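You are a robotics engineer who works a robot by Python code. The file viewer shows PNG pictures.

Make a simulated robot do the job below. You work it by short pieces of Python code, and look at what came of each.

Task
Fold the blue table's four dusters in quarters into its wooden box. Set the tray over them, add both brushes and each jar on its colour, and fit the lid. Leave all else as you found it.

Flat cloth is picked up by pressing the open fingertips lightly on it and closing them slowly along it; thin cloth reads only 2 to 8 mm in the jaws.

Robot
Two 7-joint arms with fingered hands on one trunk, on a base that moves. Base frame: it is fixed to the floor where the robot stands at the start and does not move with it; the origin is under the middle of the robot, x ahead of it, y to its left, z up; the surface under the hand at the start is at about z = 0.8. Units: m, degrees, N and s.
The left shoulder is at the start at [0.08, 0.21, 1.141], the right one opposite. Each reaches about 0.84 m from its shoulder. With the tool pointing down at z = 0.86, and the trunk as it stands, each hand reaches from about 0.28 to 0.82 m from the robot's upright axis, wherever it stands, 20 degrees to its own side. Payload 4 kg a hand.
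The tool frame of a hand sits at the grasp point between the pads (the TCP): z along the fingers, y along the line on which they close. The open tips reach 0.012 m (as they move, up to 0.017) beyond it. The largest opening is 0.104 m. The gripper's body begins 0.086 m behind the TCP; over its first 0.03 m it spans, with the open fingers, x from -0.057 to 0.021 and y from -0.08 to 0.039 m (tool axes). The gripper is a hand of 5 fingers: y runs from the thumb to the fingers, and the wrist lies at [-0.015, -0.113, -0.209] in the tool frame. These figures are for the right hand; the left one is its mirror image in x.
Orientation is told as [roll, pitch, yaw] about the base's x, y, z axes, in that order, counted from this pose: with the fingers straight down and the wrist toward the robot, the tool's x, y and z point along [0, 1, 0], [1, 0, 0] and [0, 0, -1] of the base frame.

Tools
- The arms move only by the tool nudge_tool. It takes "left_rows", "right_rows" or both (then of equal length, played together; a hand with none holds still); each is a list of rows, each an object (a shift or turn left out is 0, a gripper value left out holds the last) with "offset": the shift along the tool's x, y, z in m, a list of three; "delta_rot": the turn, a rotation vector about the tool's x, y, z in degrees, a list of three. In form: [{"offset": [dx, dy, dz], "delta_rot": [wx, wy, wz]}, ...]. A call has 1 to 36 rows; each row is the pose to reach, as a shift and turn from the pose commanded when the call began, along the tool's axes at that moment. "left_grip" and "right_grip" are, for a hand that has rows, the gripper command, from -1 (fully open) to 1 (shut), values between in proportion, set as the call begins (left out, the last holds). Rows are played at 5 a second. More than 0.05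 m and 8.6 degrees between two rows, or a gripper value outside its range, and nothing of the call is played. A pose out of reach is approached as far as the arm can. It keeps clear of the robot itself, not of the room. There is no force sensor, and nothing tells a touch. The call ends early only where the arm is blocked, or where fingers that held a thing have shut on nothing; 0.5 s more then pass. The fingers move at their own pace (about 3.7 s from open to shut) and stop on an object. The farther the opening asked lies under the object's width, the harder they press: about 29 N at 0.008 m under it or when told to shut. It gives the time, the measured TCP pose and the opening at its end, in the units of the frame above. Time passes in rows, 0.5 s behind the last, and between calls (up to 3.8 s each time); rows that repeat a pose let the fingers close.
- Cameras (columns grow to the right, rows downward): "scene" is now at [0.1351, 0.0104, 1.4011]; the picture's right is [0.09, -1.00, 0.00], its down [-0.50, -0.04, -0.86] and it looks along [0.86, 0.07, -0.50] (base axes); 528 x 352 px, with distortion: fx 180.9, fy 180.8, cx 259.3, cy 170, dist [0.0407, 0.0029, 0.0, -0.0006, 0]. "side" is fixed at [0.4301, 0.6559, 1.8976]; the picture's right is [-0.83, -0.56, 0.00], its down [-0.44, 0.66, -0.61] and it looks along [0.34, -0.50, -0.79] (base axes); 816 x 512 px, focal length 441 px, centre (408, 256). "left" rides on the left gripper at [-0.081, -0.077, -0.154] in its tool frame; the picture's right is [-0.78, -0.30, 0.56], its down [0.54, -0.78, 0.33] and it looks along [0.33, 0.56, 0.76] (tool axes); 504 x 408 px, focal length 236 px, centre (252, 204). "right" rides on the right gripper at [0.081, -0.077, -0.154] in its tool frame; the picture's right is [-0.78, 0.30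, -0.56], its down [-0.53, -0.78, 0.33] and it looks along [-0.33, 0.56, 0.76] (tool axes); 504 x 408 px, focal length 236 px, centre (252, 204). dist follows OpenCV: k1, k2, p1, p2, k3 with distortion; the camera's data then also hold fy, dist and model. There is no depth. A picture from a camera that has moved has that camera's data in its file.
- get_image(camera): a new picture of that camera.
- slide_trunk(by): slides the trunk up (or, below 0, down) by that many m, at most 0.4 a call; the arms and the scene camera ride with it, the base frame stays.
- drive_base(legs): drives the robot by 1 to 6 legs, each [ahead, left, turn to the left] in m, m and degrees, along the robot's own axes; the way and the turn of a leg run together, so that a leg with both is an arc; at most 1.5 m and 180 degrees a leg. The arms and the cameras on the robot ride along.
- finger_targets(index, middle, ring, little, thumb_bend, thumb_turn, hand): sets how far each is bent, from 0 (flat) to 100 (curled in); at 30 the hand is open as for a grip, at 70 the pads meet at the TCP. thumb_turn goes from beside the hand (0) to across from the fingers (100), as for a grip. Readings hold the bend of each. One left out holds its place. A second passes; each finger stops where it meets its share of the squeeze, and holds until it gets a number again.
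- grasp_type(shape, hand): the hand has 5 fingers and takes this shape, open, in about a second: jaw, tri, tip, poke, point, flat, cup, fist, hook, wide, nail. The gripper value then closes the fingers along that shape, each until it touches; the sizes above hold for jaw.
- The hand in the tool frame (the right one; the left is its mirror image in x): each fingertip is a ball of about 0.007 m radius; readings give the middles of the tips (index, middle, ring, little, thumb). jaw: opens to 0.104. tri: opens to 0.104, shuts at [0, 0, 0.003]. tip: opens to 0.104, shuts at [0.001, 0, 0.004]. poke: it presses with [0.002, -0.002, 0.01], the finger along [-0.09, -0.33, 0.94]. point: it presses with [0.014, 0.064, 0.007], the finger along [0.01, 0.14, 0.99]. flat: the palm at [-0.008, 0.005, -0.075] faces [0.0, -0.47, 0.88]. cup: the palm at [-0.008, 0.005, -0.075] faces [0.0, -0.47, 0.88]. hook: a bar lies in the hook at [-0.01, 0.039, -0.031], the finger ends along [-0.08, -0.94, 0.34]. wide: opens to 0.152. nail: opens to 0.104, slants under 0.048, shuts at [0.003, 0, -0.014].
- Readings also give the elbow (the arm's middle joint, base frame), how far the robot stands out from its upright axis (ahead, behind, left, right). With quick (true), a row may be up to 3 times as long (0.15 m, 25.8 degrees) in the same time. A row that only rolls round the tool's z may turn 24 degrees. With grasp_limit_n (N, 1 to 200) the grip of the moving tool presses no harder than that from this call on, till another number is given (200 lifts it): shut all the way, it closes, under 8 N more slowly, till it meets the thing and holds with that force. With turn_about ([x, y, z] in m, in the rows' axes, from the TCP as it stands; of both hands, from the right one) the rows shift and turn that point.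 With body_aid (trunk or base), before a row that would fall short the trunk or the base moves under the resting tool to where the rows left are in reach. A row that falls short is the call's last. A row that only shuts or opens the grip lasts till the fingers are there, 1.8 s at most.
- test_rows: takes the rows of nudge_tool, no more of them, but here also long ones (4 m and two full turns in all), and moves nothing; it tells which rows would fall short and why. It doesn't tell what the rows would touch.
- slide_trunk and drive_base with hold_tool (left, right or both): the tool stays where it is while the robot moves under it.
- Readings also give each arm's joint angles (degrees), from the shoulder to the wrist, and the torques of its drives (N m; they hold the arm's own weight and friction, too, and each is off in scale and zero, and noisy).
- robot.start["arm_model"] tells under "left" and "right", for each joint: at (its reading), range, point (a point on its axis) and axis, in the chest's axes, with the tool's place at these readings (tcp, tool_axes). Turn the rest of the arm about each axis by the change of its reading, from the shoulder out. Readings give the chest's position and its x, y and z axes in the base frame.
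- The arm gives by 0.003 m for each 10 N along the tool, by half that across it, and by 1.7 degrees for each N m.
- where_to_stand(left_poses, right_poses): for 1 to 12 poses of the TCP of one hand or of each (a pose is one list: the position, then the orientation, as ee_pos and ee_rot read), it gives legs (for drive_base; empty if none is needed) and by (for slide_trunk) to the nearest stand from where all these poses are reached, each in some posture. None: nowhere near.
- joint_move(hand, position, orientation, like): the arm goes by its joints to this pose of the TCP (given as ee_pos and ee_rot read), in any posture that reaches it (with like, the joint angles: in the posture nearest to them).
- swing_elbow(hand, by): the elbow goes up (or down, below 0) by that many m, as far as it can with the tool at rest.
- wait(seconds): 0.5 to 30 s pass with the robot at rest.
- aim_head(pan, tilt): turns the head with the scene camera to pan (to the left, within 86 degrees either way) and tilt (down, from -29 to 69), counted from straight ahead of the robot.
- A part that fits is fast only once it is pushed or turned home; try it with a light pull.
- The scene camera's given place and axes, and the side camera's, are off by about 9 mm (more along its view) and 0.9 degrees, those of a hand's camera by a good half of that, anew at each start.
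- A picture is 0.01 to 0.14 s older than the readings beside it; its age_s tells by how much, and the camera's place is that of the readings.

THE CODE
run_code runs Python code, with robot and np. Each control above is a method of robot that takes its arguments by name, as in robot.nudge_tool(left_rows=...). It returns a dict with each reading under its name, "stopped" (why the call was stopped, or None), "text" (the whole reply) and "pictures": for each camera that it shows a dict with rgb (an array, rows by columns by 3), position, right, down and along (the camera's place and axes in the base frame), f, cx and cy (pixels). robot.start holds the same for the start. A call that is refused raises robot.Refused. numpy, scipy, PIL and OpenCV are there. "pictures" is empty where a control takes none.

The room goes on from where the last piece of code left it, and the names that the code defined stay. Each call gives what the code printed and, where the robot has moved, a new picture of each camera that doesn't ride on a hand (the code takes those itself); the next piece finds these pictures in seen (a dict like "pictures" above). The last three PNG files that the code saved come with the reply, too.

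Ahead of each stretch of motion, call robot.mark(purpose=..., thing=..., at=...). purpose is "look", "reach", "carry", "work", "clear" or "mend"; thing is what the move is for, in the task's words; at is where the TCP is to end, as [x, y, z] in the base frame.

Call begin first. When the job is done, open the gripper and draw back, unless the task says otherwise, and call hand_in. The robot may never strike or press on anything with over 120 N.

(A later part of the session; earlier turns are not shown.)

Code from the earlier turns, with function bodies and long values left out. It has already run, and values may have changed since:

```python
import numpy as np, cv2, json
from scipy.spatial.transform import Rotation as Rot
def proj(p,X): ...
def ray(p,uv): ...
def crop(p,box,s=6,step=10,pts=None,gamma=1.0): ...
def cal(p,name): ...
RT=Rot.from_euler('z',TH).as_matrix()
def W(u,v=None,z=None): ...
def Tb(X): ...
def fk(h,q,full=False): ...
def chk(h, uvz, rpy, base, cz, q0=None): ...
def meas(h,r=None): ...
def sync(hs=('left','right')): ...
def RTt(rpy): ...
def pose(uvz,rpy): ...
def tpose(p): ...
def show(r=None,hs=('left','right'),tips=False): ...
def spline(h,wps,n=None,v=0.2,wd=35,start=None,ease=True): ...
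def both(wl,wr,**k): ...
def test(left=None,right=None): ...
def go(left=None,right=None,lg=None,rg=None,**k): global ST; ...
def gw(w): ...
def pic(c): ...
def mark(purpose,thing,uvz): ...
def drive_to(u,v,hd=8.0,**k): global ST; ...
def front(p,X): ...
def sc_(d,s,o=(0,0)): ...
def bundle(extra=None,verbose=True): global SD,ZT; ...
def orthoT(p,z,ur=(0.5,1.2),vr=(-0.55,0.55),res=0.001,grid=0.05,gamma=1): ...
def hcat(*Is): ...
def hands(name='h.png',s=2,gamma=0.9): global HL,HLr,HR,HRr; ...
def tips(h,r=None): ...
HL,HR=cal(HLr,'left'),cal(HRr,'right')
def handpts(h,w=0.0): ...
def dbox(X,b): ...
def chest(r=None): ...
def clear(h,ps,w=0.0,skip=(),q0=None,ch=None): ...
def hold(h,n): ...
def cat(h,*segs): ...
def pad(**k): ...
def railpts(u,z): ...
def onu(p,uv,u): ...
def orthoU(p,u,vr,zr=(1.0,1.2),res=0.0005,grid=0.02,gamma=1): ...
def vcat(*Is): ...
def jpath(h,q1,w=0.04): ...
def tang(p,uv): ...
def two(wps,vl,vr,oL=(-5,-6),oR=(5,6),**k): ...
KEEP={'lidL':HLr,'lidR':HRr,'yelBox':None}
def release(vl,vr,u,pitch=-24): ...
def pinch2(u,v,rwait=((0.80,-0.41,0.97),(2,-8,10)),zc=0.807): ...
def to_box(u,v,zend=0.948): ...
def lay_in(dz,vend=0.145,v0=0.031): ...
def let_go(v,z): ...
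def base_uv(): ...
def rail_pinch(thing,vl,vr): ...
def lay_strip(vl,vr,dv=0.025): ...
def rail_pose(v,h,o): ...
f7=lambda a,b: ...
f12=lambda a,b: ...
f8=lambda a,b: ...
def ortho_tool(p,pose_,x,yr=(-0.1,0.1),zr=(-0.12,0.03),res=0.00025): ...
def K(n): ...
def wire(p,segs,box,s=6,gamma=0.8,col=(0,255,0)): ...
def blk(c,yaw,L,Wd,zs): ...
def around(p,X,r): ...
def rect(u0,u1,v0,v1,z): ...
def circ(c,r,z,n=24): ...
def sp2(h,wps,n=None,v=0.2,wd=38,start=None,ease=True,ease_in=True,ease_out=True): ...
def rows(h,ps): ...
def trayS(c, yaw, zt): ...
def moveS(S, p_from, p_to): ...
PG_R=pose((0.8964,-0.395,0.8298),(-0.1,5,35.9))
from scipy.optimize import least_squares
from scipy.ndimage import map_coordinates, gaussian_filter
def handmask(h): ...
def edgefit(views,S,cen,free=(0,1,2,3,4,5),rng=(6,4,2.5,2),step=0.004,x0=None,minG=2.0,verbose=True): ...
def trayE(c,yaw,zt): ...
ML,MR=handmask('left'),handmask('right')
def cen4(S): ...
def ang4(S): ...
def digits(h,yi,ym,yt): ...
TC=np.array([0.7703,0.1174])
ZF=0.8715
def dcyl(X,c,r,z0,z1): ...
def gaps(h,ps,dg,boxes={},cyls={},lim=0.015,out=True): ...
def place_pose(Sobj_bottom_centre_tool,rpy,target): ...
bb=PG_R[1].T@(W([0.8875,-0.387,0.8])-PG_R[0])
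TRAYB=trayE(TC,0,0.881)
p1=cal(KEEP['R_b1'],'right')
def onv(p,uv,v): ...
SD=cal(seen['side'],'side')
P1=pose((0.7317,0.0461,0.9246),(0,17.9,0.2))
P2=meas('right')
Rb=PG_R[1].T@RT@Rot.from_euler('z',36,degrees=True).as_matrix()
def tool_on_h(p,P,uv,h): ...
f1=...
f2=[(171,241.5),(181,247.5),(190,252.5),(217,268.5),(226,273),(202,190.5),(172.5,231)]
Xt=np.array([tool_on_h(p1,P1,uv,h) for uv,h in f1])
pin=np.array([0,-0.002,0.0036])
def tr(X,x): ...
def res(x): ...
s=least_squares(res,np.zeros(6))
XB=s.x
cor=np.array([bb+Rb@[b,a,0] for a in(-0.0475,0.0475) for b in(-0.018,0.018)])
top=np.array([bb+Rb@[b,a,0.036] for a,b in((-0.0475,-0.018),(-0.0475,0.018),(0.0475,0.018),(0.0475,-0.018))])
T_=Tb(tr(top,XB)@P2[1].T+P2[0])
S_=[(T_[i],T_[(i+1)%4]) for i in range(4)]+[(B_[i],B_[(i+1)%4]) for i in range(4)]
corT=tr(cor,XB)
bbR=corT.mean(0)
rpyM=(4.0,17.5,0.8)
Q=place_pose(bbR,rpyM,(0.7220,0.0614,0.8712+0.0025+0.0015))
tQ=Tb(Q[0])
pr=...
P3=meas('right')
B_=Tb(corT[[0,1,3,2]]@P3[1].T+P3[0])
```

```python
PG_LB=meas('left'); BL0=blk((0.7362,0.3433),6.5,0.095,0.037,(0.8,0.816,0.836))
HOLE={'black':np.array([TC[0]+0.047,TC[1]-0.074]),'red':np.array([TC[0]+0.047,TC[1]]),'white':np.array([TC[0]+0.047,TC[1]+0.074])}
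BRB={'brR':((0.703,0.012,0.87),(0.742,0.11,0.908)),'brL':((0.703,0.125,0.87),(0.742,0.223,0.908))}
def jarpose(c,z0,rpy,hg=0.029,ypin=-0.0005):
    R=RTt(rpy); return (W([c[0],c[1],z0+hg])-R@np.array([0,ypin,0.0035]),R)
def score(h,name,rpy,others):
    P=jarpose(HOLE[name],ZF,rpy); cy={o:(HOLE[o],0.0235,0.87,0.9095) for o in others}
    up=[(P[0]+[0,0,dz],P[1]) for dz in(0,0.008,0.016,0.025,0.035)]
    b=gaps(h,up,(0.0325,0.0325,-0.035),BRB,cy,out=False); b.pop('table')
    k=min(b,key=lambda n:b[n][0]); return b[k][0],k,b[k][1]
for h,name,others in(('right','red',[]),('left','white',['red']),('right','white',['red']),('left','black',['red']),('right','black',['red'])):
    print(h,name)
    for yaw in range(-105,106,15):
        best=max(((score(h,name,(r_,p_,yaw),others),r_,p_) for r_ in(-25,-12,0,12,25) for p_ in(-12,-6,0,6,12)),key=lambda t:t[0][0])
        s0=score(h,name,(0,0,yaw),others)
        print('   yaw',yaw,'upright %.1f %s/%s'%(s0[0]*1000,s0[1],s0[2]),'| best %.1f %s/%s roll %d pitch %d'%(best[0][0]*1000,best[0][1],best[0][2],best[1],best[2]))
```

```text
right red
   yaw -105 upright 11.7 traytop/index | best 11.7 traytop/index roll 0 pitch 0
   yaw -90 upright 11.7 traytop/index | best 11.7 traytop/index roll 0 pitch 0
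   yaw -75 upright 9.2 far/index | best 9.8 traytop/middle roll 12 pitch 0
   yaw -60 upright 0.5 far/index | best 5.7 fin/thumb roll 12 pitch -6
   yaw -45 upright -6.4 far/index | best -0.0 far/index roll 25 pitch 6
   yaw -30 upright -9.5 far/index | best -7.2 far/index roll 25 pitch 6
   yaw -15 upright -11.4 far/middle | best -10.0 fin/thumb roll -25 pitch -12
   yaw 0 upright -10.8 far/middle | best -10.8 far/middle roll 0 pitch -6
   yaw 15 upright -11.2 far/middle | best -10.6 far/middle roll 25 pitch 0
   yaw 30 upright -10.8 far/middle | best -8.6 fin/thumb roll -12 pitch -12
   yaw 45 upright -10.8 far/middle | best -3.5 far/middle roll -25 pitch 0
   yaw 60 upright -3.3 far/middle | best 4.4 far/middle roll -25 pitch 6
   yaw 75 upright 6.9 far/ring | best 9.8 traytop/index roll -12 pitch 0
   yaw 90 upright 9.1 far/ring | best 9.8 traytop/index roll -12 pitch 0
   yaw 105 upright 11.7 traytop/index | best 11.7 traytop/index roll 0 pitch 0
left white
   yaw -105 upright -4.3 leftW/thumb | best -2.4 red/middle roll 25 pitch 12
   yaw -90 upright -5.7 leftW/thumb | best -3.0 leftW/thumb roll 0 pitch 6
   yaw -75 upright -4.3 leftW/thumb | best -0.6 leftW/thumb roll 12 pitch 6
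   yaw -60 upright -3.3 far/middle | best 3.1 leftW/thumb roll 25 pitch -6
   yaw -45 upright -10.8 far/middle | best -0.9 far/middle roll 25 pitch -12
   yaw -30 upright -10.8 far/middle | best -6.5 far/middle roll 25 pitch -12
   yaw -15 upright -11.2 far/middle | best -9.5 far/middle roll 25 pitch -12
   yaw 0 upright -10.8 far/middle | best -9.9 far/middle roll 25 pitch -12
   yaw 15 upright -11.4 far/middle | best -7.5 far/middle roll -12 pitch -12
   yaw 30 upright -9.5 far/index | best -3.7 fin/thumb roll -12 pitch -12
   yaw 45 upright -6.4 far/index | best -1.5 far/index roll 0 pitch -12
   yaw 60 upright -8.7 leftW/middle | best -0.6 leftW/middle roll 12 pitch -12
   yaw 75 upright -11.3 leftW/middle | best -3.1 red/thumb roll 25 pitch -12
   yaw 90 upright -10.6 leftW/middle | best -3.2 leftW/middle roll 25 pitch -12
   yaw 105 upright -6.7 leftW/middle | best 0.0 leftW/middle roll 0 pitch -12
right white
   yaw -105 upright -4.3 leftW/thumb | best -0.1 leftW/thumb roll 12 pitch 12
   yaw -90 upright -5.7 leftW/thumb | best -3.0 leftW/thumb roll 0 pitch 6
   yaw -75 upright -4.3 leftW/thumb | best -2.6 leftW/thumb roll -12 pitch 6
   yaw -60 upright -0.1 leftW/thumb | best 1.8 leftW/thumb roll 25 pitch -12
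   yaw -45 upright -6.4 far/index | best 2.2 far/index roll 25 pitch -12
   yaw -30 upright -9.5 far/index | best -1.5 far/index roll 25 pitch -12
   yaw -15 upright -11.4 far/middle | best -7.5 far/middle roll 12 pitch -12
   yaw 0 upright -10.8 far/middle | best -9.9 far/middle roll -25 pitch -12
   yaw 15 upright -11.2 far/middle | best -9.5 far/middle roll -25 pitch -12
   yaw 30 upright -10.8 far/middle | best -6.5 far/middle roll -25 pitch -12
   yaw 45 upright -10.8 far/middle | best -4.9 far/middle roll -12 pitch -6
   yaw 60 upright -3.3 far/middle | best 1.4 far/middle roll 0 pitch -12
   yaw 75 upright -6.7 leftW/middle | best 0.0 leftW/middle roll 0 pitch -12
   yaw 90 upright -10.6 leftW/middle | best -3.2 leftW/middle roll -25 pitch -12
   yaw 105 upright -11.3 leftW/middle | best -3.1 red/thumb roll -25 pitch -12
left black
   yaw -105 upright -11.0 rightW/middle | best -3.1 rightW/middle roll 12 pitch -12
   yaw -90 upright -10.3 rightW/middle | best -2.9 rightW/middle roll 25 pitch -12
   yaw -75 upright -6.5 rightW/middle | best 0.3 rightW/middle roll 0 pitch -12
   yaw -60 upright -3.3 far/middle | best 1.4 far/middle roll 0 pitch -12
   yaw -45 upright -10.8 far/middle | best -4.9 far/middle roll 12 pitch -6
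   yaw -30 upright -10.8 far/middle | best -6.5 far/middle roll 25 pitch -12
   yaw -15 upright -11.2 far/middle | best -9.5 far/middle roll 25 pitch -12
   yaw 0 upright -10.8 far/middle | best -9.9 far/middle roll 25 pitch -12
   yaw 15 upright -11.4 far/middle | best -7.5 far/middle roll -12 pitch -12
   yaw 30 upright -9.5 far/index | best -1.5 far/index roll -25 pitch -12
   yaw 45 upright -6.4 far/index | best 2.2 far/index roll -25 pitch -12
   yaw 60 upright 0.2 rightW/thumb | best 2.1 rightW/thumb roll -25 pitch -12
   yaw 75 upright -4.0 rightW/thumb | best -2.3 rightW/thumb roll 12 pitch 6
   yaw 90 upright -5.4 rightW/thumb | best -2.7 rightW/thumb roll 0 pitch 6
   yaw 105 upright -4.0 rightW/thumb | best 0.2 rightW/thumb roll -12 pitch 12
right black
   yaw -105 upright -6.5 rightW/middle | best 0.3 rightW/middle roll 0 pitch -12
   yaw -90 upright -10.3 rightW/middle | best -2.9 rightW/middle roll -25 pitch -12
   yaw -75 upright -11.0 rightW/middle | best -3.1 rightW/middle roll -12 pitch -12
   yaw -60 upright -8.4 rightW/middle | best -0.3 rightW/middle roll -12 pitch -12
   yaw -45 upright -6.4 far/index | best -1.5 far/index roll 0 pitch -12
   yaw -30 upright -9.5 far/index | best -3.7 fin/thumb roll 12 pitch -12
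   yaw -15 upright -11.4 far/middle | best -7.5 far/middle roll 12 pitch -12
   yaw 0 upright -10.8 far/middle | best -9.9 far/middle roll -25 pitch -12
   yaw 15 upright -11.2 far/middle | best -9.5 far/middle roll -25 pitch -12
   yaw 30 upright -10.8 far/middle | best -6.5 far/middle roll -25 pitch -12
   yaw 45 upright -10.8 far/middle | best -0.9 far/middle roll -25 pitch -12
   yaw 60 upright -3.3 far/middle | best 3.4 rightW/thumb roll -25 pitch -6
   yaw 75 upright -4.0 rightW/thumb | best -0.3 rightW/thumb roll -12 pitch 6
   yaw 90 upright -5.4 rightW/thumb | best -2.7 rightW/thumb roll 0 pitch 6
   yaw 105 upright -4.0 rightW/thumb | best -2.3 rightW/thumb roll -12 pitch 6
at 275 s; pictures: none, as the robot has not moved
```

```python
_dig=digits
def digits(h,yi,ym,yt):
    A,N=_dig(h,yi,ym,yt)
    if ym is None:
        sg=-1 if h=='left' else 1
        for k,n in enumerate(N):
            if n=='index': A[k,0]=sg*np.interp(A[k,2],[-0.072,0.004],[0.012,0.001])
    return A,N
def score2(h,name,rpy,others,dg,ypin):
    P=jarpose(HOLE[name],ZF,rpy,ypin=ypin); cy={o:(HOLE[o],0.0235,0.87,0.9095) for o in others}
    up=[(P[0]+[0,0,dz],P[1]) for dz in(0,0.008,0.016,0.025,0.035)]
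    b=gaps(h,up,dg,BRB,cy,out=False); b.pop('table')
    k=min(b,key=lambda n:b[n][0]); return b[k][0],k,b[k][1]
for lab,dg,ypin in(('tip sym',(0.034,None,-0.035),0.0),('tri asym fingers straight',(0.045,0.045,-0.026),0.013),('tri asym thumb straight',(0.021,0.021,-0.047),-0.0155)):
  for h,name,others,yaws in(('left','white',['red'],(-90,-75,-60,-45,30,45,55,70)),('left','black',['red'],(-90,-75,-60,-50,-40,45,60)),('right','black',['red'],(45,60,75,90))):
    print(lab,h,name)
    for yaw in yaws:
        best=max(((score2(h,name,(r_,p_,yaw),others,dg,ypin),r_,p_) for r_ in(-20,-10,0,10,20) for p_ in(-10,-5,0,5,10)),key=lambda t:t[0][0])
        s0=score2(h,name,(0,0,yaw),others,dg,ypin)
        if best[0][0]>0.003: print('   yaw',yaw,'upright %.1f %s/%s'%(s0[0]*1000,s0[1],s0[2]),'| best %.1f %s/%s roll %d pitch %d'%(best[0][0]*1000,best[0][1],best[0][2],best[1],best[2]))
```

```text
tip sym left white
   yaw -60 upright -0.5 leftW/thumb | best 5.0 red/index roll 10 pitch 10
   yaw -45 upright 3.8 far/index | best 6.9 far/index roll 20 pitch -5
   yaw 55 upright 1.5 far/index | best 5.3 fin/thumb roll 0 pitch -10
   yaw 70 upright 0.3 leftW/index | best 4.0 leftW/index roll -10 pitch -10
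tip sym left black
   yaw -60 upright -0.5 rightW/index | best 4.7 rightW/index roll 0 pitch -10
   yaw -50 upright 2.4 rightW/index | best 4.1 fin/thumb roll 0 pitch -5
   yaw 45 upright -3.1 far/index | best 5.4 far/index roll -20 pitch -10
   yaw 60 upright -0.2 rightW/thumb | best 6.0 fin/little roll -20 pitch 10
tip sym right black
   yaw 45 upright 3.8 far/index | best 6.9 far/index roll -20 pitch -5
   yaw 60 upright -0.2 rightW/thumb | best 5.0 red/index roll -10 pitch 10
tri asym fingers straight left white
tri asym fingers straight left black
   yaw -60 upright 0.1 far/middle | best 3.2 fin/thumb roll 10 pitch -5
tri asym fingers straight right black
tri asym thumb straight left white
   yaw -60 upright -7.1 far/middle | best 3.1 far/middle roll 20 pitch -10
tri asym thumb straight left black
   yaw 60 upright -3.6 far/index | best 3.5 red/middle roll -10 pitch -10
tri asym thumb straight right black
   yaw 60 upright -7.1 far/middle | best 3.1 far/middle roll -20 pitch -10
at 275 s; pictures: none, as the robot has not moved
```

```python
pr=[pose((tQ[0],tQ[1],0.904),rpyM),pose((tQ[0],tQ[1],0.905),rpyM),pose((tQ[0],tQ[1]-0.0003,0.907),rpyM)]
pr+=sp2('right',[((tQ[0],tQ[1]-0.001,0.925),rpyM),((0.735,0.04,0.965),(3,15,3))],start=pr[-1],n=6,ease_out=False)
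pl=sp2('left',[((0.736,0.355,0.88),(0,8,6)),((0.735,0.345,0.945),(0,11,5))],n=9,ease_out=False)
print(gaps('right',pr,(0.030,0.030,-0.031)))
mark('clear','right brush',(0.735,0.04,0.965))
go(left=pl,right=pr,rg=gw(0.046))
show(tips=True)
hands(); KEEP['L_b4']=HLr; KEEP['R_b4']=HRr
wire(HL,moveS(BL0,PG_LB,meas('left')),(170,130,420,380),4).save('a.png')
wire(HR,TRAYB[4:]+blk((TC[0]-0.048,TC[1]-0.056),0,0.095,0.037,(0.871,0.907)),(80,120,340,380),5,gamma=0.7).save('b.png')
```

```text
near 3.4(thumb), rightW 7.5(little), fin 0.4(index), traytop 2.3(middle)
t 278.2 stopped None base [ 0.329 -0.097] 8.2 chest z 1.2538
  left [0.736  0.3449 0.9442] [ 0. 11.  5.] dev mm [ 1.  -0.1 -0.8] w 0.035 q [80.1, 36.6, -49.8, 99.3, 38.1, -95.2, -12.2] elb [0.42 0.28 1.  ]
    bend [56.0, 56.0, 100.0, 100.0, 55.0, 100.0] tips [[-0.0094, 0.0237, 0.0043], [0.0089, 0.0246, 0.003], [0.025, -0.0044, -0.066], [0.0375, -0.0051, -0.0706], [0.0003, -0.027, 0.0031]] tq [1.96, 9.8, 2.9, 5.18, 0.22, 0.74, 0.08]
  right [0.7352 0.0392 0.9641] [ 2.7 15.1  2.8] dev mm [ 0.2 -0.8 -0.9] w 0.0455 q [-71.9, 45.0, 34.4, 83.5, -36.0, -99.4, 27.1] elb [ 0.46 -0.11  1.03]
    bend [53.0, 52.0, 95.0, 96.0, 53.0, 100.0] tips [[0.0088, 0.0304, 0.0049], [-0.0091, 0.0317, 0.0041], [-0.025, -0.0068, -0.0553], [-0.0376, -0.0078, -0.0618], [0.0005, -0.0311, 0.0038]] tq [0.31, 11.62, -2.98, 3.88, -0.25, 0.56, -0.03]
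at 278 s; pictures: scene, side, a.png, b.png
```

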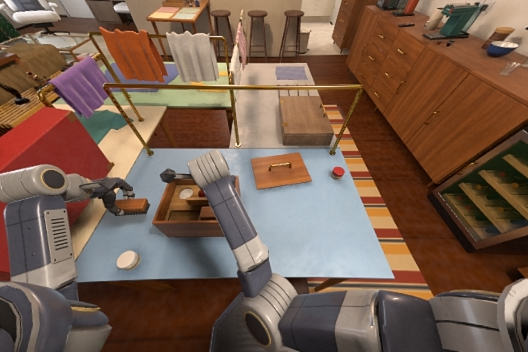

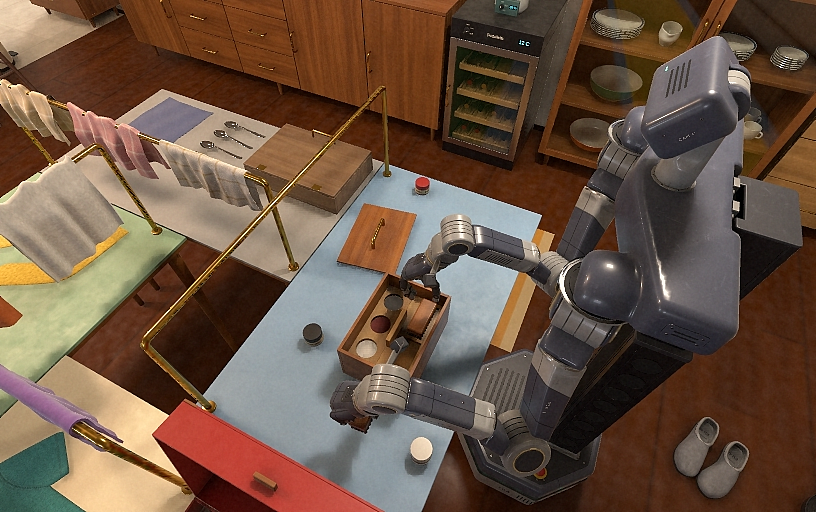

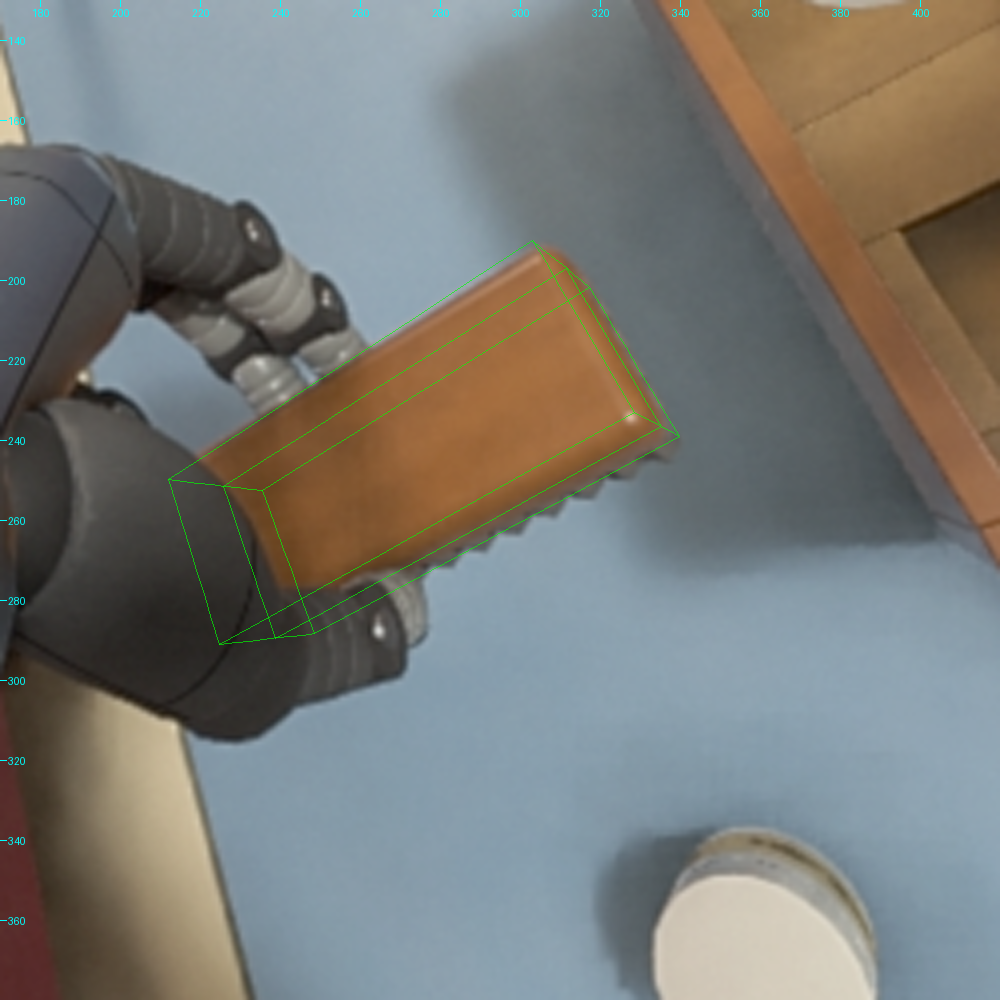

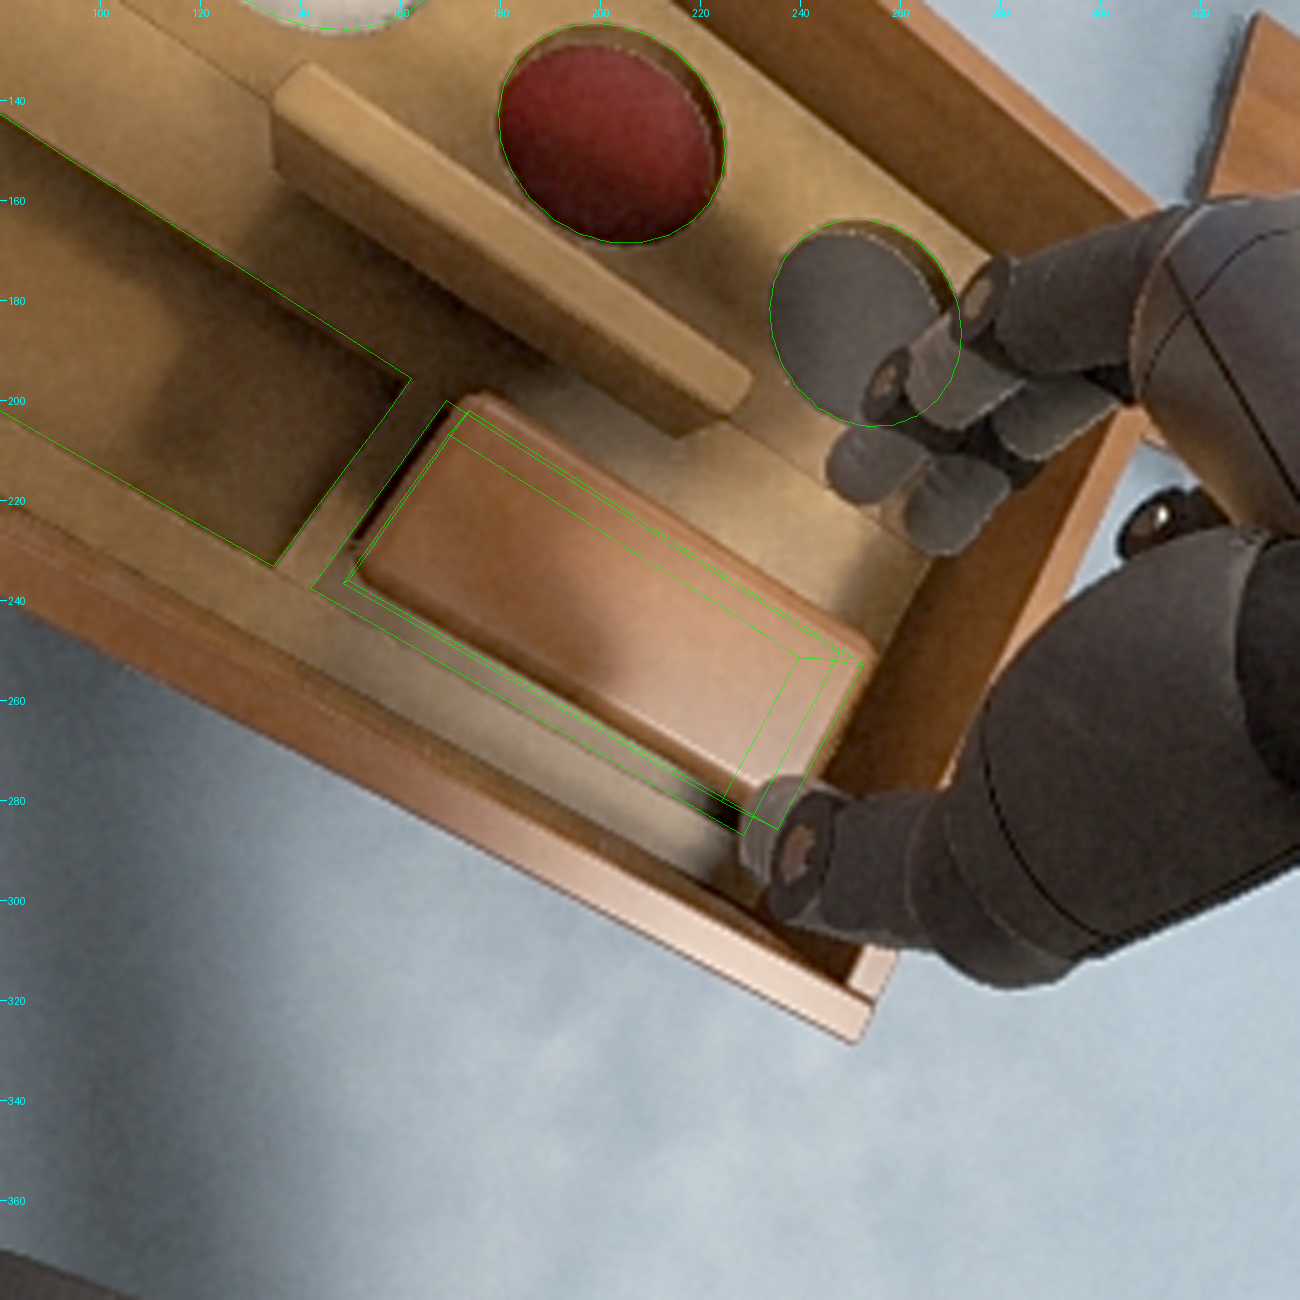

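```python
bl=PG_LB[1].T@(W([0.7362,0.3433,0.8])-PG_LB[0])+[0,-0.0015,0]; print(bl.round(4))
PL=place_pose(bl,(0,17,0),(0.7220,TC[1]+0.056,0.8712+0.018*np.sin(np.radians(13)))); tL=Tb(PL[0]); print(tL.round(4),gaps('left',PL,(0.024,0.024,-0.027)),'|',gaps('left',PL,(0.031,0.031,-0.031)))
JR=np.array([0.961,-0.452]); PJ=jarpose(JR,0.8,(-5,0,45),hg=0.028); tJ=Tb(PJ[0]); print(tJ)
pr=sp2('right',[((0.76,-0.05,0.995),(0,10,10)),((0.90,-0.35,0.97),(-4,2,36)),((tJ[0],tJ[1],0.885),(-5,0,45))],v=0.25)
pl=sp2('left',[((0.734,0.30,0.985),(0,14,3)),((tL[0],0.205,0.982),(0,17,0)),((tL[0],tL[1],0.958),(0,17,0)),((tL[0],tL[1],0.922),(0,17,0))],n=len(pr))
r=test(left=pl,right=pr)
def handgap(pl,pr,dl,dr):
    A,_=digits('left',*dl); B,_=digits('right',*dr); m=9
    for p,q in zip(pl,pr):
        XA=A[:,:3]@p[1].T+p[0]; XB=B[:,:3]@q[1].T+q[0]; m=min(m,(np.linalg.norm(XA[:,None]-XB[None],axis=2)-A[:,3,None]-B[None,:,3]).min())
    return round(m,3)
print(len(pl),handgap(pl,pr,(0.024,0.024,-0.027),(0.04,0.04,-0.04)),gaps('left',pl,(0.024,0.024,-0.027)),'|',gaps('right',pr,(0.04,0.04,-0.04)))
clear('left',pl[:8],0.036); clear('right',pr,0.07)
for q in pl:
    C=np.array([s[0] for s in moveS(BL0[:4],PG_LB,q)]); print(C[:,2].min().round(3),C[:,1].min().round(3),C[:,1].max().round(3),end=' ; ')
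```

```text
[-0.0131 -0.0001  0.029 ]
[0.7306 0.1865 0.903 ] near 5.1(thumb), leftW 9.9(little), fin 0.7(index), traytop 3.8(index) | near 2.1(thumb), leftW 9.9(little), fin 0.8(index), traytop 1.8(index)
[ 0.96113785 -0.45143075  0.83148668]
every row is in reach
left fingertips at the last pose, as now bent (base frame): [[0.72, 0.28, 0.91], [0.719, 0.298, 0.91], [0.709, 0.313, 0.985], [0.707, 0.325, 0.99], [0.671, 0.282, 0.926]]
right fingertips at the last pose, as now bent (base frame): [[1.026, -0.285, 0.88], [1.041, -0.295, 0.881], [1.026, -0.332, 0.943], [1.035, -0.34, 0.95], [0.996, -0.339, 0.882]]
15 0.113 near 8.8(thumb), fin 3.4(index) | 
left ikerr 0.000 q [76.0, 49.0, -65.0, 110.0, 48.0, -102.0, 13.0] {}
right ikerr 0.000 q [8.0, 59.0, 52.0, 43.0, -6.0, -82.0, -90.0] {'boxR': (0.026, 0, [-0.028, 0.042, -0.001])}
0.922 0.278 0.375 ; 0.933 0.27 0.367 ; 0.945 0.259 0.356 ; 0.953 0.245 0.342 ; 0.954 0.231 0.327 ; 0.954 0.214 0.31 ; 0.953 0.195 0.291 ; 0.953 0.177 0.272 ; 0.952 0.16 0.255 ; 0.951 0.145 0.24 ; 0.941 0.132 0.227 ; 0.924 0.126 0.221 ; 0.91 0.126 0.221 ; 0.898 0.126 0.221 ; 0.891 0.126 0.221 ;
at 278 s; pictures: scene, side
```

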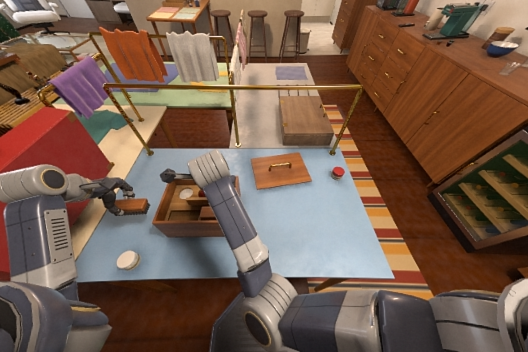

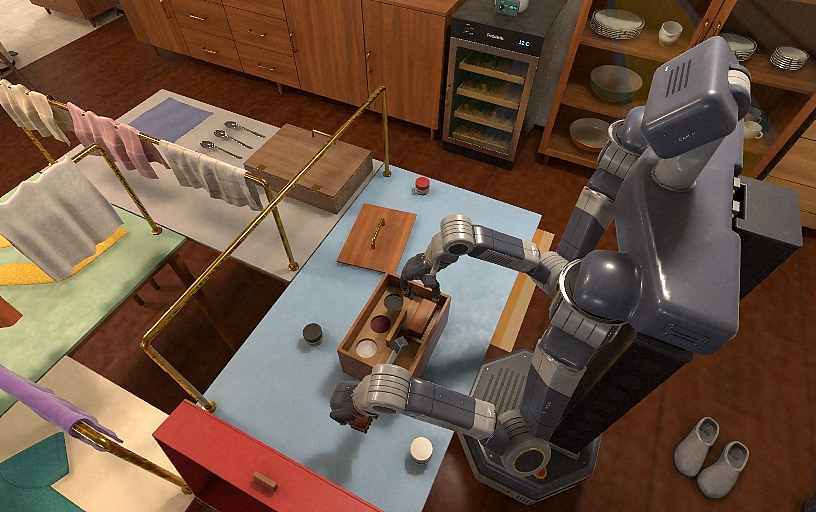

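```python
pr=sp2('right',[((0.76,-0.05,0.995),(0,10,10)),((0.90,-0.35,0.97),(-4,2,36)),((tJ[0],tJ[1],0.885),(-5,0,45))],n=17)
pl=sp2('left',[((0.734,0.30,0.985),(0,14,3)),((tL[0],0.205,0.982),(0,17,0)),((tL[0],tL[1],0.958),(0,17,0)),((tL[0],tL[1],0.922),(0,17,0))],n=17)
mark('carry','left brush',tuple(tL))
go(left=pl,right=pr,rg=gw(0.068))
show(tips=True)
hands(); KEEP['L_b5']=HLr; KEEP['R_b5']=HRr
wire(HL,TRAYB[4:]+moveS(BL0,PG_LB,meas('left')),(170,130,450,380),5).save('a.png')
def jarS(c,z0=0.8,r=0.023,hh=0.038): return circ(c,r,z0)+circ(c,r,z0+hh)
wire(HR,jarS(JR),(150,160,330,340),5).save('b.png')
```

```text
t 282.8 stopped None base [ 0.329 -0.097] 8.2 chest z 1.2543
  left [0.7307 0.1863 0.9217] [ 0.  17.1 -0.1] dev mm [ 0.1 -0.1 -0.3] w 0.0347 q [69.8, 27.8, -63.7, 111.8, 26.9, -101.5, 6.2] elb [0.44 0.24 0.98]
    bend [56.0, 56.0, 100.0, 100.0, 55.0, 100.0] tips [[-0.0094, 0.0237, 0.0043], [0.0089, 0.0246, 0.003], [0.025, -0.0044, -0.066], [0.0375, -0.0051, -0.0706], [-0.0004, -0.0277, 0.0031]] tq [1.63, 7.69, 2.11, 5.4, -0.07, 0.65, 0.06]
  right [ 0.9605 -0.4527  0.8847] [-4.9  0.2 44.9] dev mm [-0.6 -1.3 -0.3] w 0.0696 q [10.2, 55.4, 42.1, 44.6, 2.8, -82.9, -86.5] elb [ 0.65 -0.34  1.07]
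    bend [44.0, 43.0, 95.0, 96.0, 43.0, 99.0] tips [[0.0089, 0.0399, 0.005], [-0.009, 0.0409, 0.0044], [-0.025, -0.0068, -0.0553], [-0.0376, -0.0078, -0.0618], [0.0006, -0.0412, 0.0034]] tq [0.35, 15.24, -2.11, 4.09, 0.69, 0.16, -0.06]
at 283 s; pictures: scene, side, a.png, b.png
```

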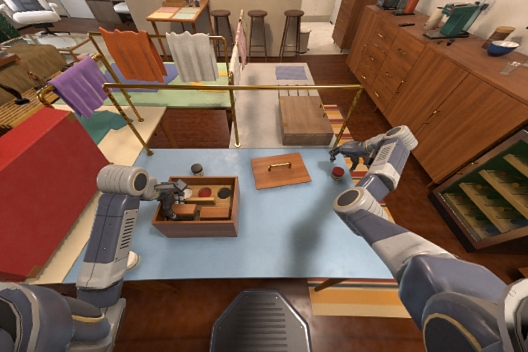

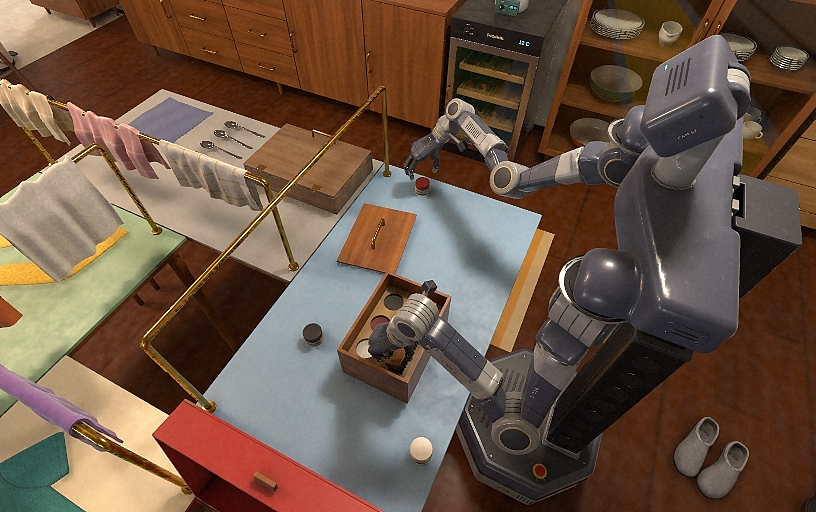

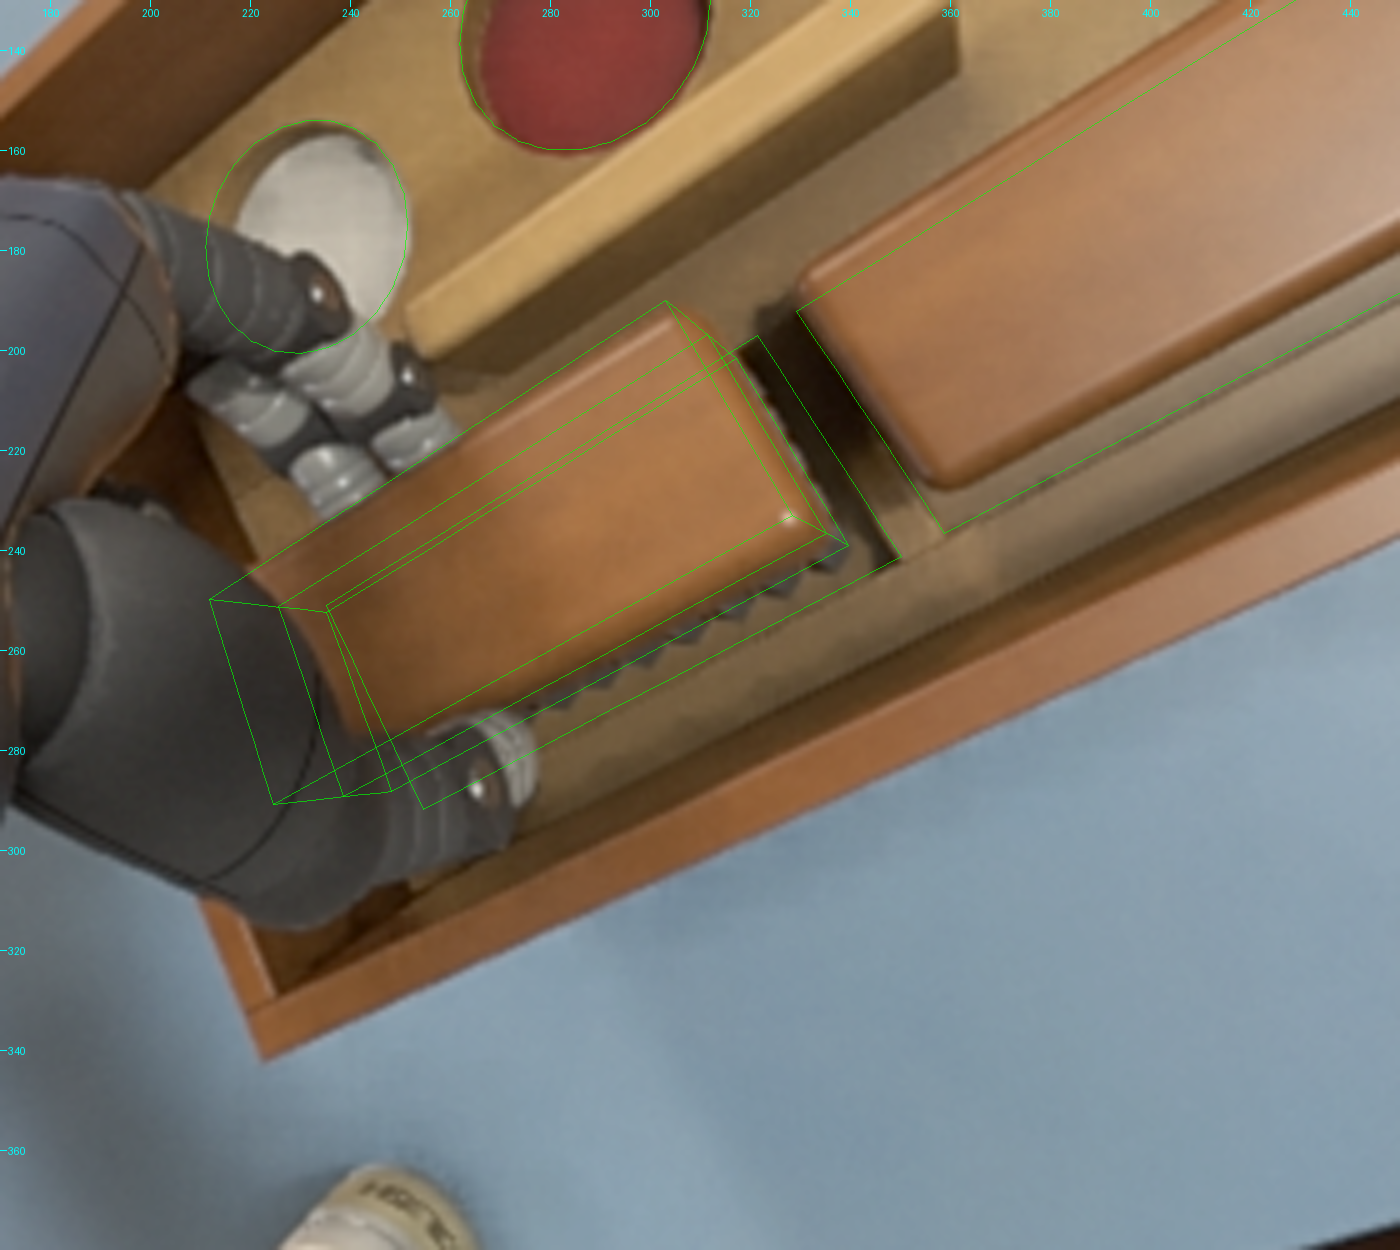

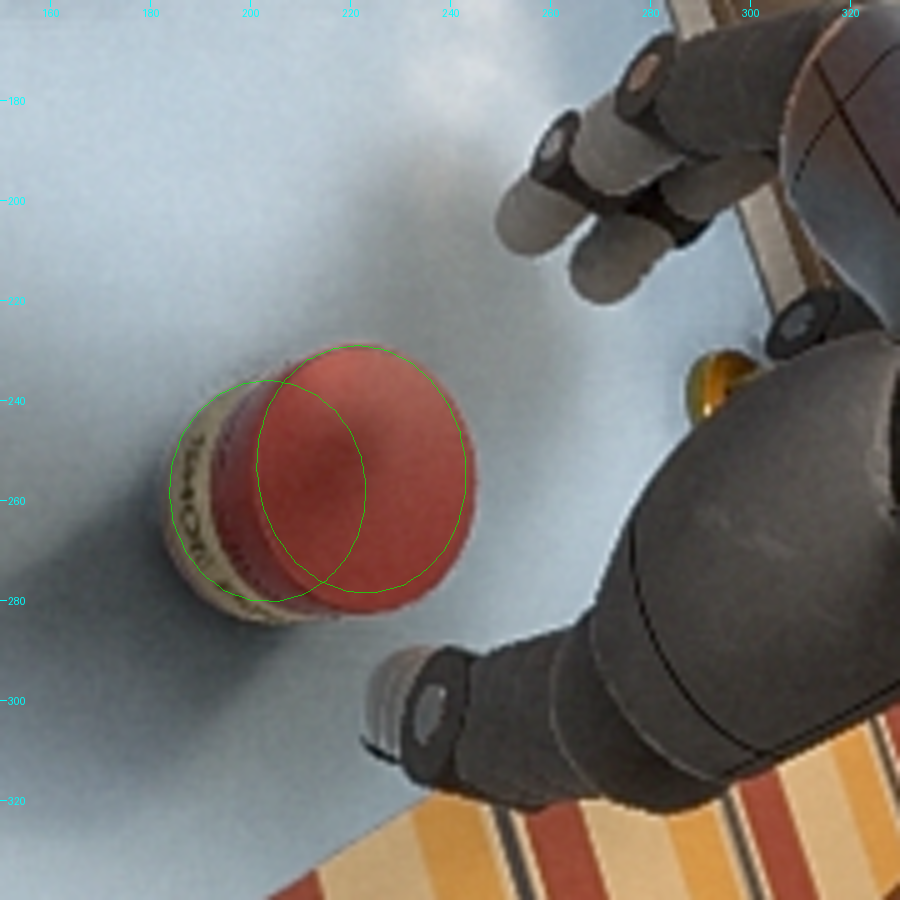

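```python
def circfit(views,c,r,z,free=(0,1,2,3),rng=(4,3,2,1.5),arcs=None,verbose=True,n=72):
    """fit a level circle (u,v,z,r); views [(pic,mask)]"""
    x=np.array([c[0],c[1],z,r]); a=np.linspace(0,2*np.pi,n,endpoint=False)
    def pts(x,a): return np.c_[x[0]+x[3]*np.cos(a),x[1]+x[3]*np.sin(a),np.full(len(a),x[2])]
    ims=[gaussian_filter(p['rgb'].astype(float),(0.6,0.6,0)) for p,_ in views]
    for R_ in rng:
        obs=[]
        for (p,mask),im in zip(views,ims):
            uv=proj(p,W(pts(x,a))); d=proj(p,W(pts(x,a+0.01)))-uv; d/=np.linalg.norm(d,axis=1)[:,None]; nr=np.c_[-d[:,1],d[:,0]]
            H_,W_=im.shape[:2]; ok=(uv[:,0]>R_+3)&(uv[:,0]<W_-R_-3)&(uv[:,1]>R_+3)&(uv[:,1]<H_-R_-3)
            if mask is not None: ok&=~mask[np.clip(uv[:,1].astype(int),0,H_-1),np.clip(uv[:,0].astype(int),0,W_-1)]
            ts=np.arange(-R_-0.5,R_+0.51,0.125); Q=uv[:,None,:]+nr[:,None,:]*ts[None,:,None]-0.5
            v=np.stack([map_coordinates(im[...,k],[Q[...,1],Q[...,0]],order=3,mode='nearest') for k in range(3)],-1)
            g=np.linalg.norm(v[:,8:]-v[:,:-8],axis=2); k=g.argmax(1); tt=ts[4:-4][k]; ok&=(g.max(1)>5)&(k>0)&(k<g.shape[1]-1)
            obs.append((p,a[ok],(uv+nr*tt[:,None])[ok],nr[ok]))
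        def res(y):
            xx=x.copy(); xx[list(free)]=y/1000
            return np.concatenate([((proj(p,W(pts(xx,aa)))-q)*nr).sum(1) for p,aa,q,nr in obs if len(aa)])
        s=least_squares(res,x[list(free)]*1000,loss='cauchy',f_scale=0.4); x[list(free)]=s.x/1000
    if verbose: print('circle',x.round(4),'n',len(s.fun),'med',np.median(np.abs(s.fun)).round(2))
    return x
pA=cal(KEEP['R_tri'],'right'); pB=HR; pC=cal(KEEP['R_t1'],'right')
xj=circfit([(pA,None),(pB,None)],(0.960,-0.4535),0.0245,0.838)
for z in(0.836,0.838,0.840): circfit([(pB,None)],(0.960,-0.4535),0.0245,z,free=(0,1,3)); circfit([(pA,None)],(0.960,-0.4535),0.0245,z,free=(0,1,3))
for nm in('white','red','black'):
    print(nm); circfit([(cal(KEEP['R_b4'],'right'),MR)],HOLE[nm],0.026,0.881,free=(0,1,3),rng=(2.5,2,1.5)); circfit([(HL,ML)],HOLE[nm],0.026,0.881,free=(0,1,3),rng=(2.5,2,1.5))
S=circ(xj[:2],xj[3],xj[2])+circ(xj[:2],xj[3],xj[2]-0.014)+circ(xj[:2],xj[3],0.8)
hcat(wire(pB,S,(170,215,260,300),10,0.7),wire(pA,S,(225,190,290,255),12,0.7)).save('a.png')
hcat(crop(pB,(170,215,260,300),10,20,gamma=0.7),crop(cal(KEEP['L_pre'],'left'),(90,345,160,408),12,20,gamma=0.7)).save('b.png')
```

```text
circle [ 0.9629 -0.454   0.8354  0.025 ] n 139 med 0.13
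circle [ 0.9626 -0.4539  0.836   0.0249] n 70 med 0.13
circle [ 0.9622 -0.454   0.836   0.0248] n 71 med 0.11
circle [ 0.9613 -0.4538  0.838   0.0247] n 70 med 0.13
circle [ 0.9603 -0.4533  0.838   0.0246] n 71 med 0.11
circle [ 0.9601 -0.4536  0.84    0.0244] n 70 med 0.13
circle [ 0.9583 -0.4525  0.84    0.0244] n 70 med 0.11
white
circle [0.8169 0.1912 0.881  0.0263] n 66 med 0.13
circle [0.8164 0.1916 0.881  0.0263] n 35 med 0.11
red
circle [0.817  0.1173 0.881  0.0262] n 70 med 0.12
circle [0.8164 0.1179 0.881  0.0261] n 71 med 0.13
black
circle [0.8169 0.0433 0.881  0.0262] n 38 med 0.1
circle [0.8166 0.044  0.881  0.0261] n 72 med 0.12
at 283 s; pictures: a.png, b.png
```

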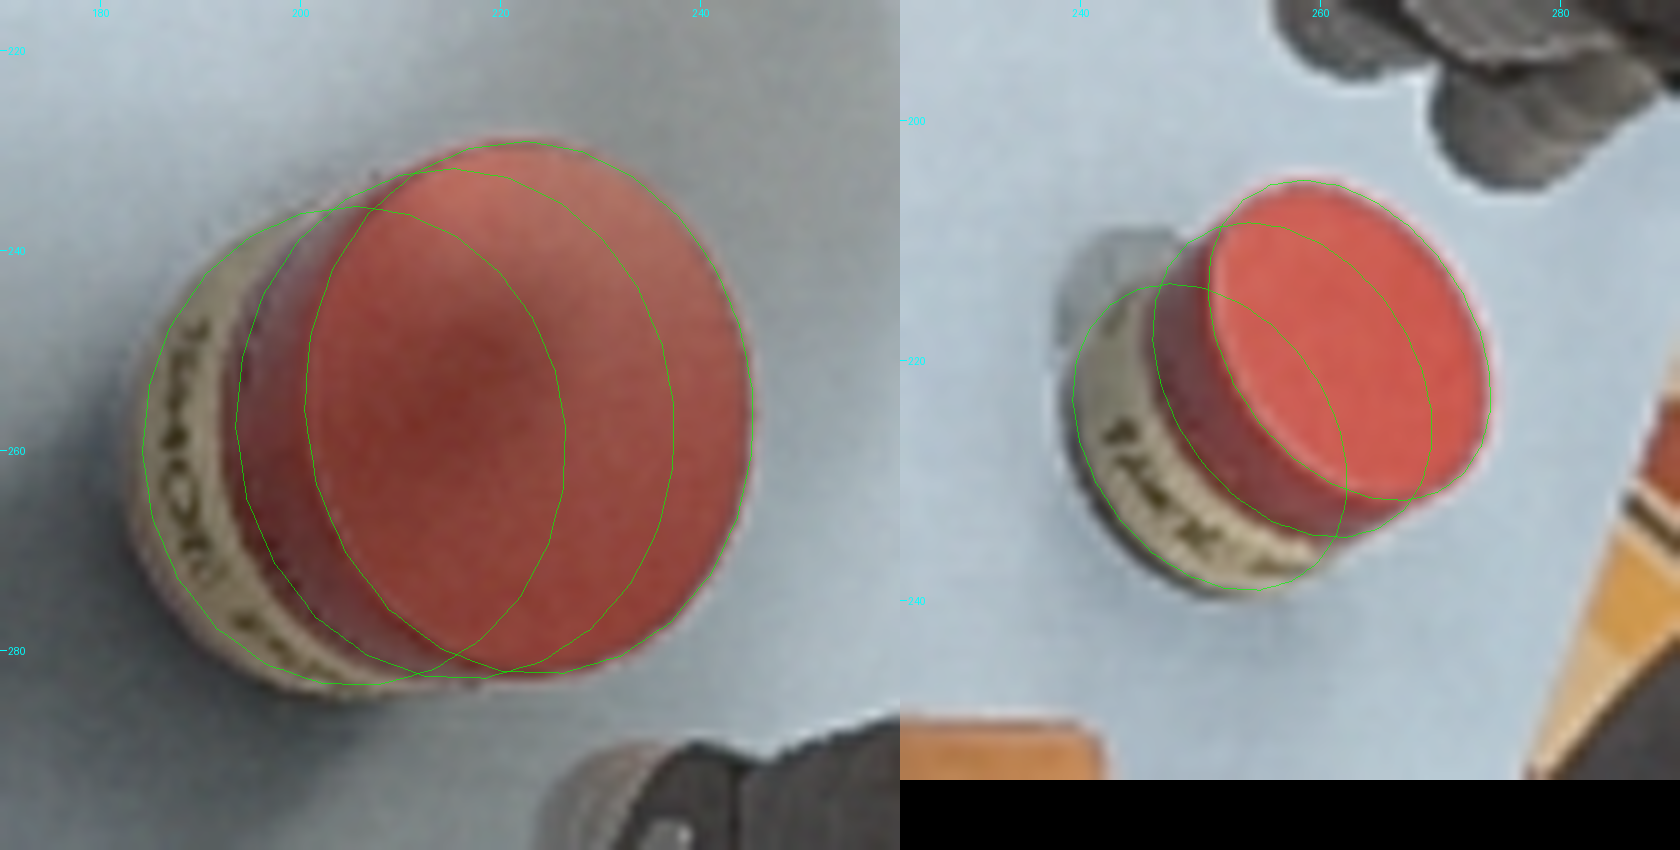

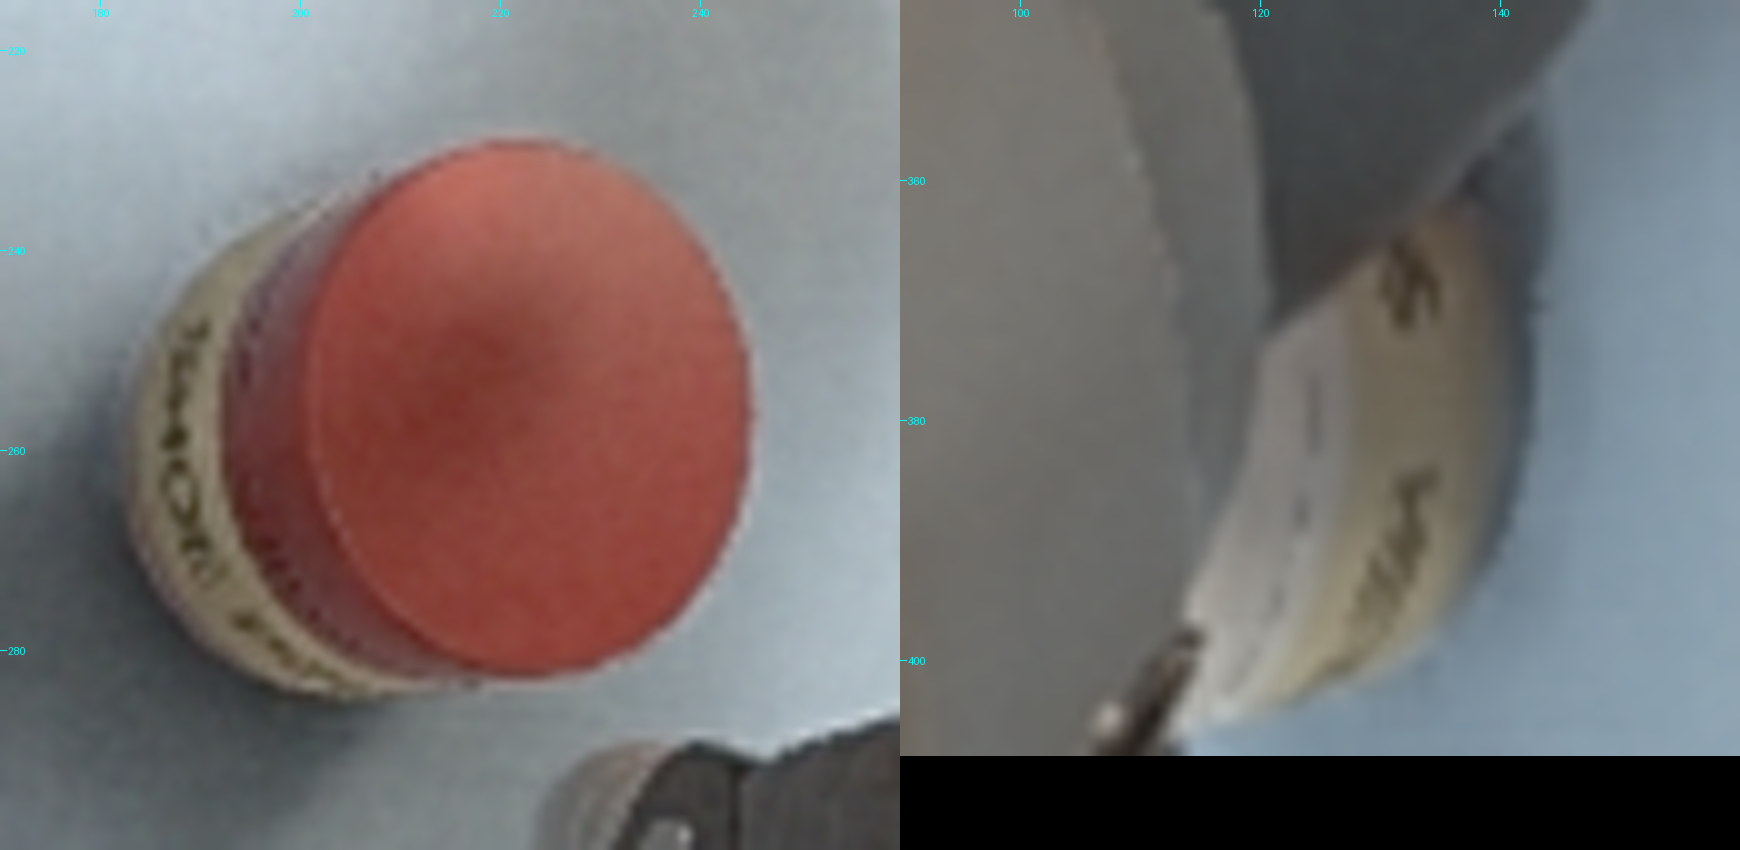

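```python
JR=np.array([0.9614,-0.4537]); PJ=jarpose(JR,0.8,(-5,0,45),hg=0.0285); tJ=Tb(PJ[0])+[0.0004,0.001,0]
pl=sp2('left',[((0.7303,0.1868,0.9025),(0,17,0))],n=7)
pr=sp2('right',[(tJ,(-5,0,45))],n=7)
mark('carry','left brush',(0.7303,0.1868,0.9025))
go(left=pl,right=pr)
show(tips=True)
hands(); KEEP['L_b6']=HLr; KEEP['R_b6']=HRr
wire(HL,TRAYB[4:]+moveS(BL0,PG_LB,meas('left')),(170,130,450,380),5).save('a.png')
xj2=circfit([(HR,None)],JR,0.0247,0.838,free=(0,1,3))
wire(HR,circ(xj2[:2],xj2[3],xj2[2])+circ(xj2[:2],xj2[3],0.799),(170,160,330,320),6).save('b.png')
```

```text
t 284.6 stopped None base [ 0.329 -0.097] 8.2 chest z 1.2544
  left [0.7304 0.1863 0.9039] [ 0. 17.  0.] dev mm [ 0.1 -0.5  1.4] w 0.0347 q [72.0, 24.7, -65.6, 110.4, 24.2, -98.5, 3.7] elb [0.43 0.23 0.98]
    bend [57.0, 57.0, 100.0, 100.0, 55.0, 100.0] tips [[-0.0094, 0.0237, 0.0043], [0.0093, 0.0236, 0.0035], [0.025, -0.0044, -0.066], [0.0375, -0.0051, -0.0706], [-0.0004, -0.0277, 0.0031]] tq [0.66, 6.15, 1.15, 3.97, 0.08, 0.5, 0.03]
  right [ 0.9613 -0.4538  0.8312] [-4.9  0.1 44.9] dev mm [-0.6 -1.7 -0.8] w 0.0696 q [12.9, 54.0, 42.0, 35.2, 4.1, -74.3, -90.1] elb [ 0.64 -0.35  1.07]
    bend [44.0, 43.0, 95.0, 96.0, 43.0, 99.0] tips [[0.0089, 0.0399, 0.005], [-0.009, 0.0409, 0.0044], [-0.025, -0.0068, -0.0553], [-0.0376, -0.0078, -0.0618], [0.0006, -0.0412, 0.0034]] tq [0.24, 15.82, -1.83, 4.34, 0.67, 0.15, -0.08]
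circle [ 0.9616 -0.454   0.838   0.0246] n 61 med 0.15
at 285 s; pictures: scene, side, a.png, b.png
```

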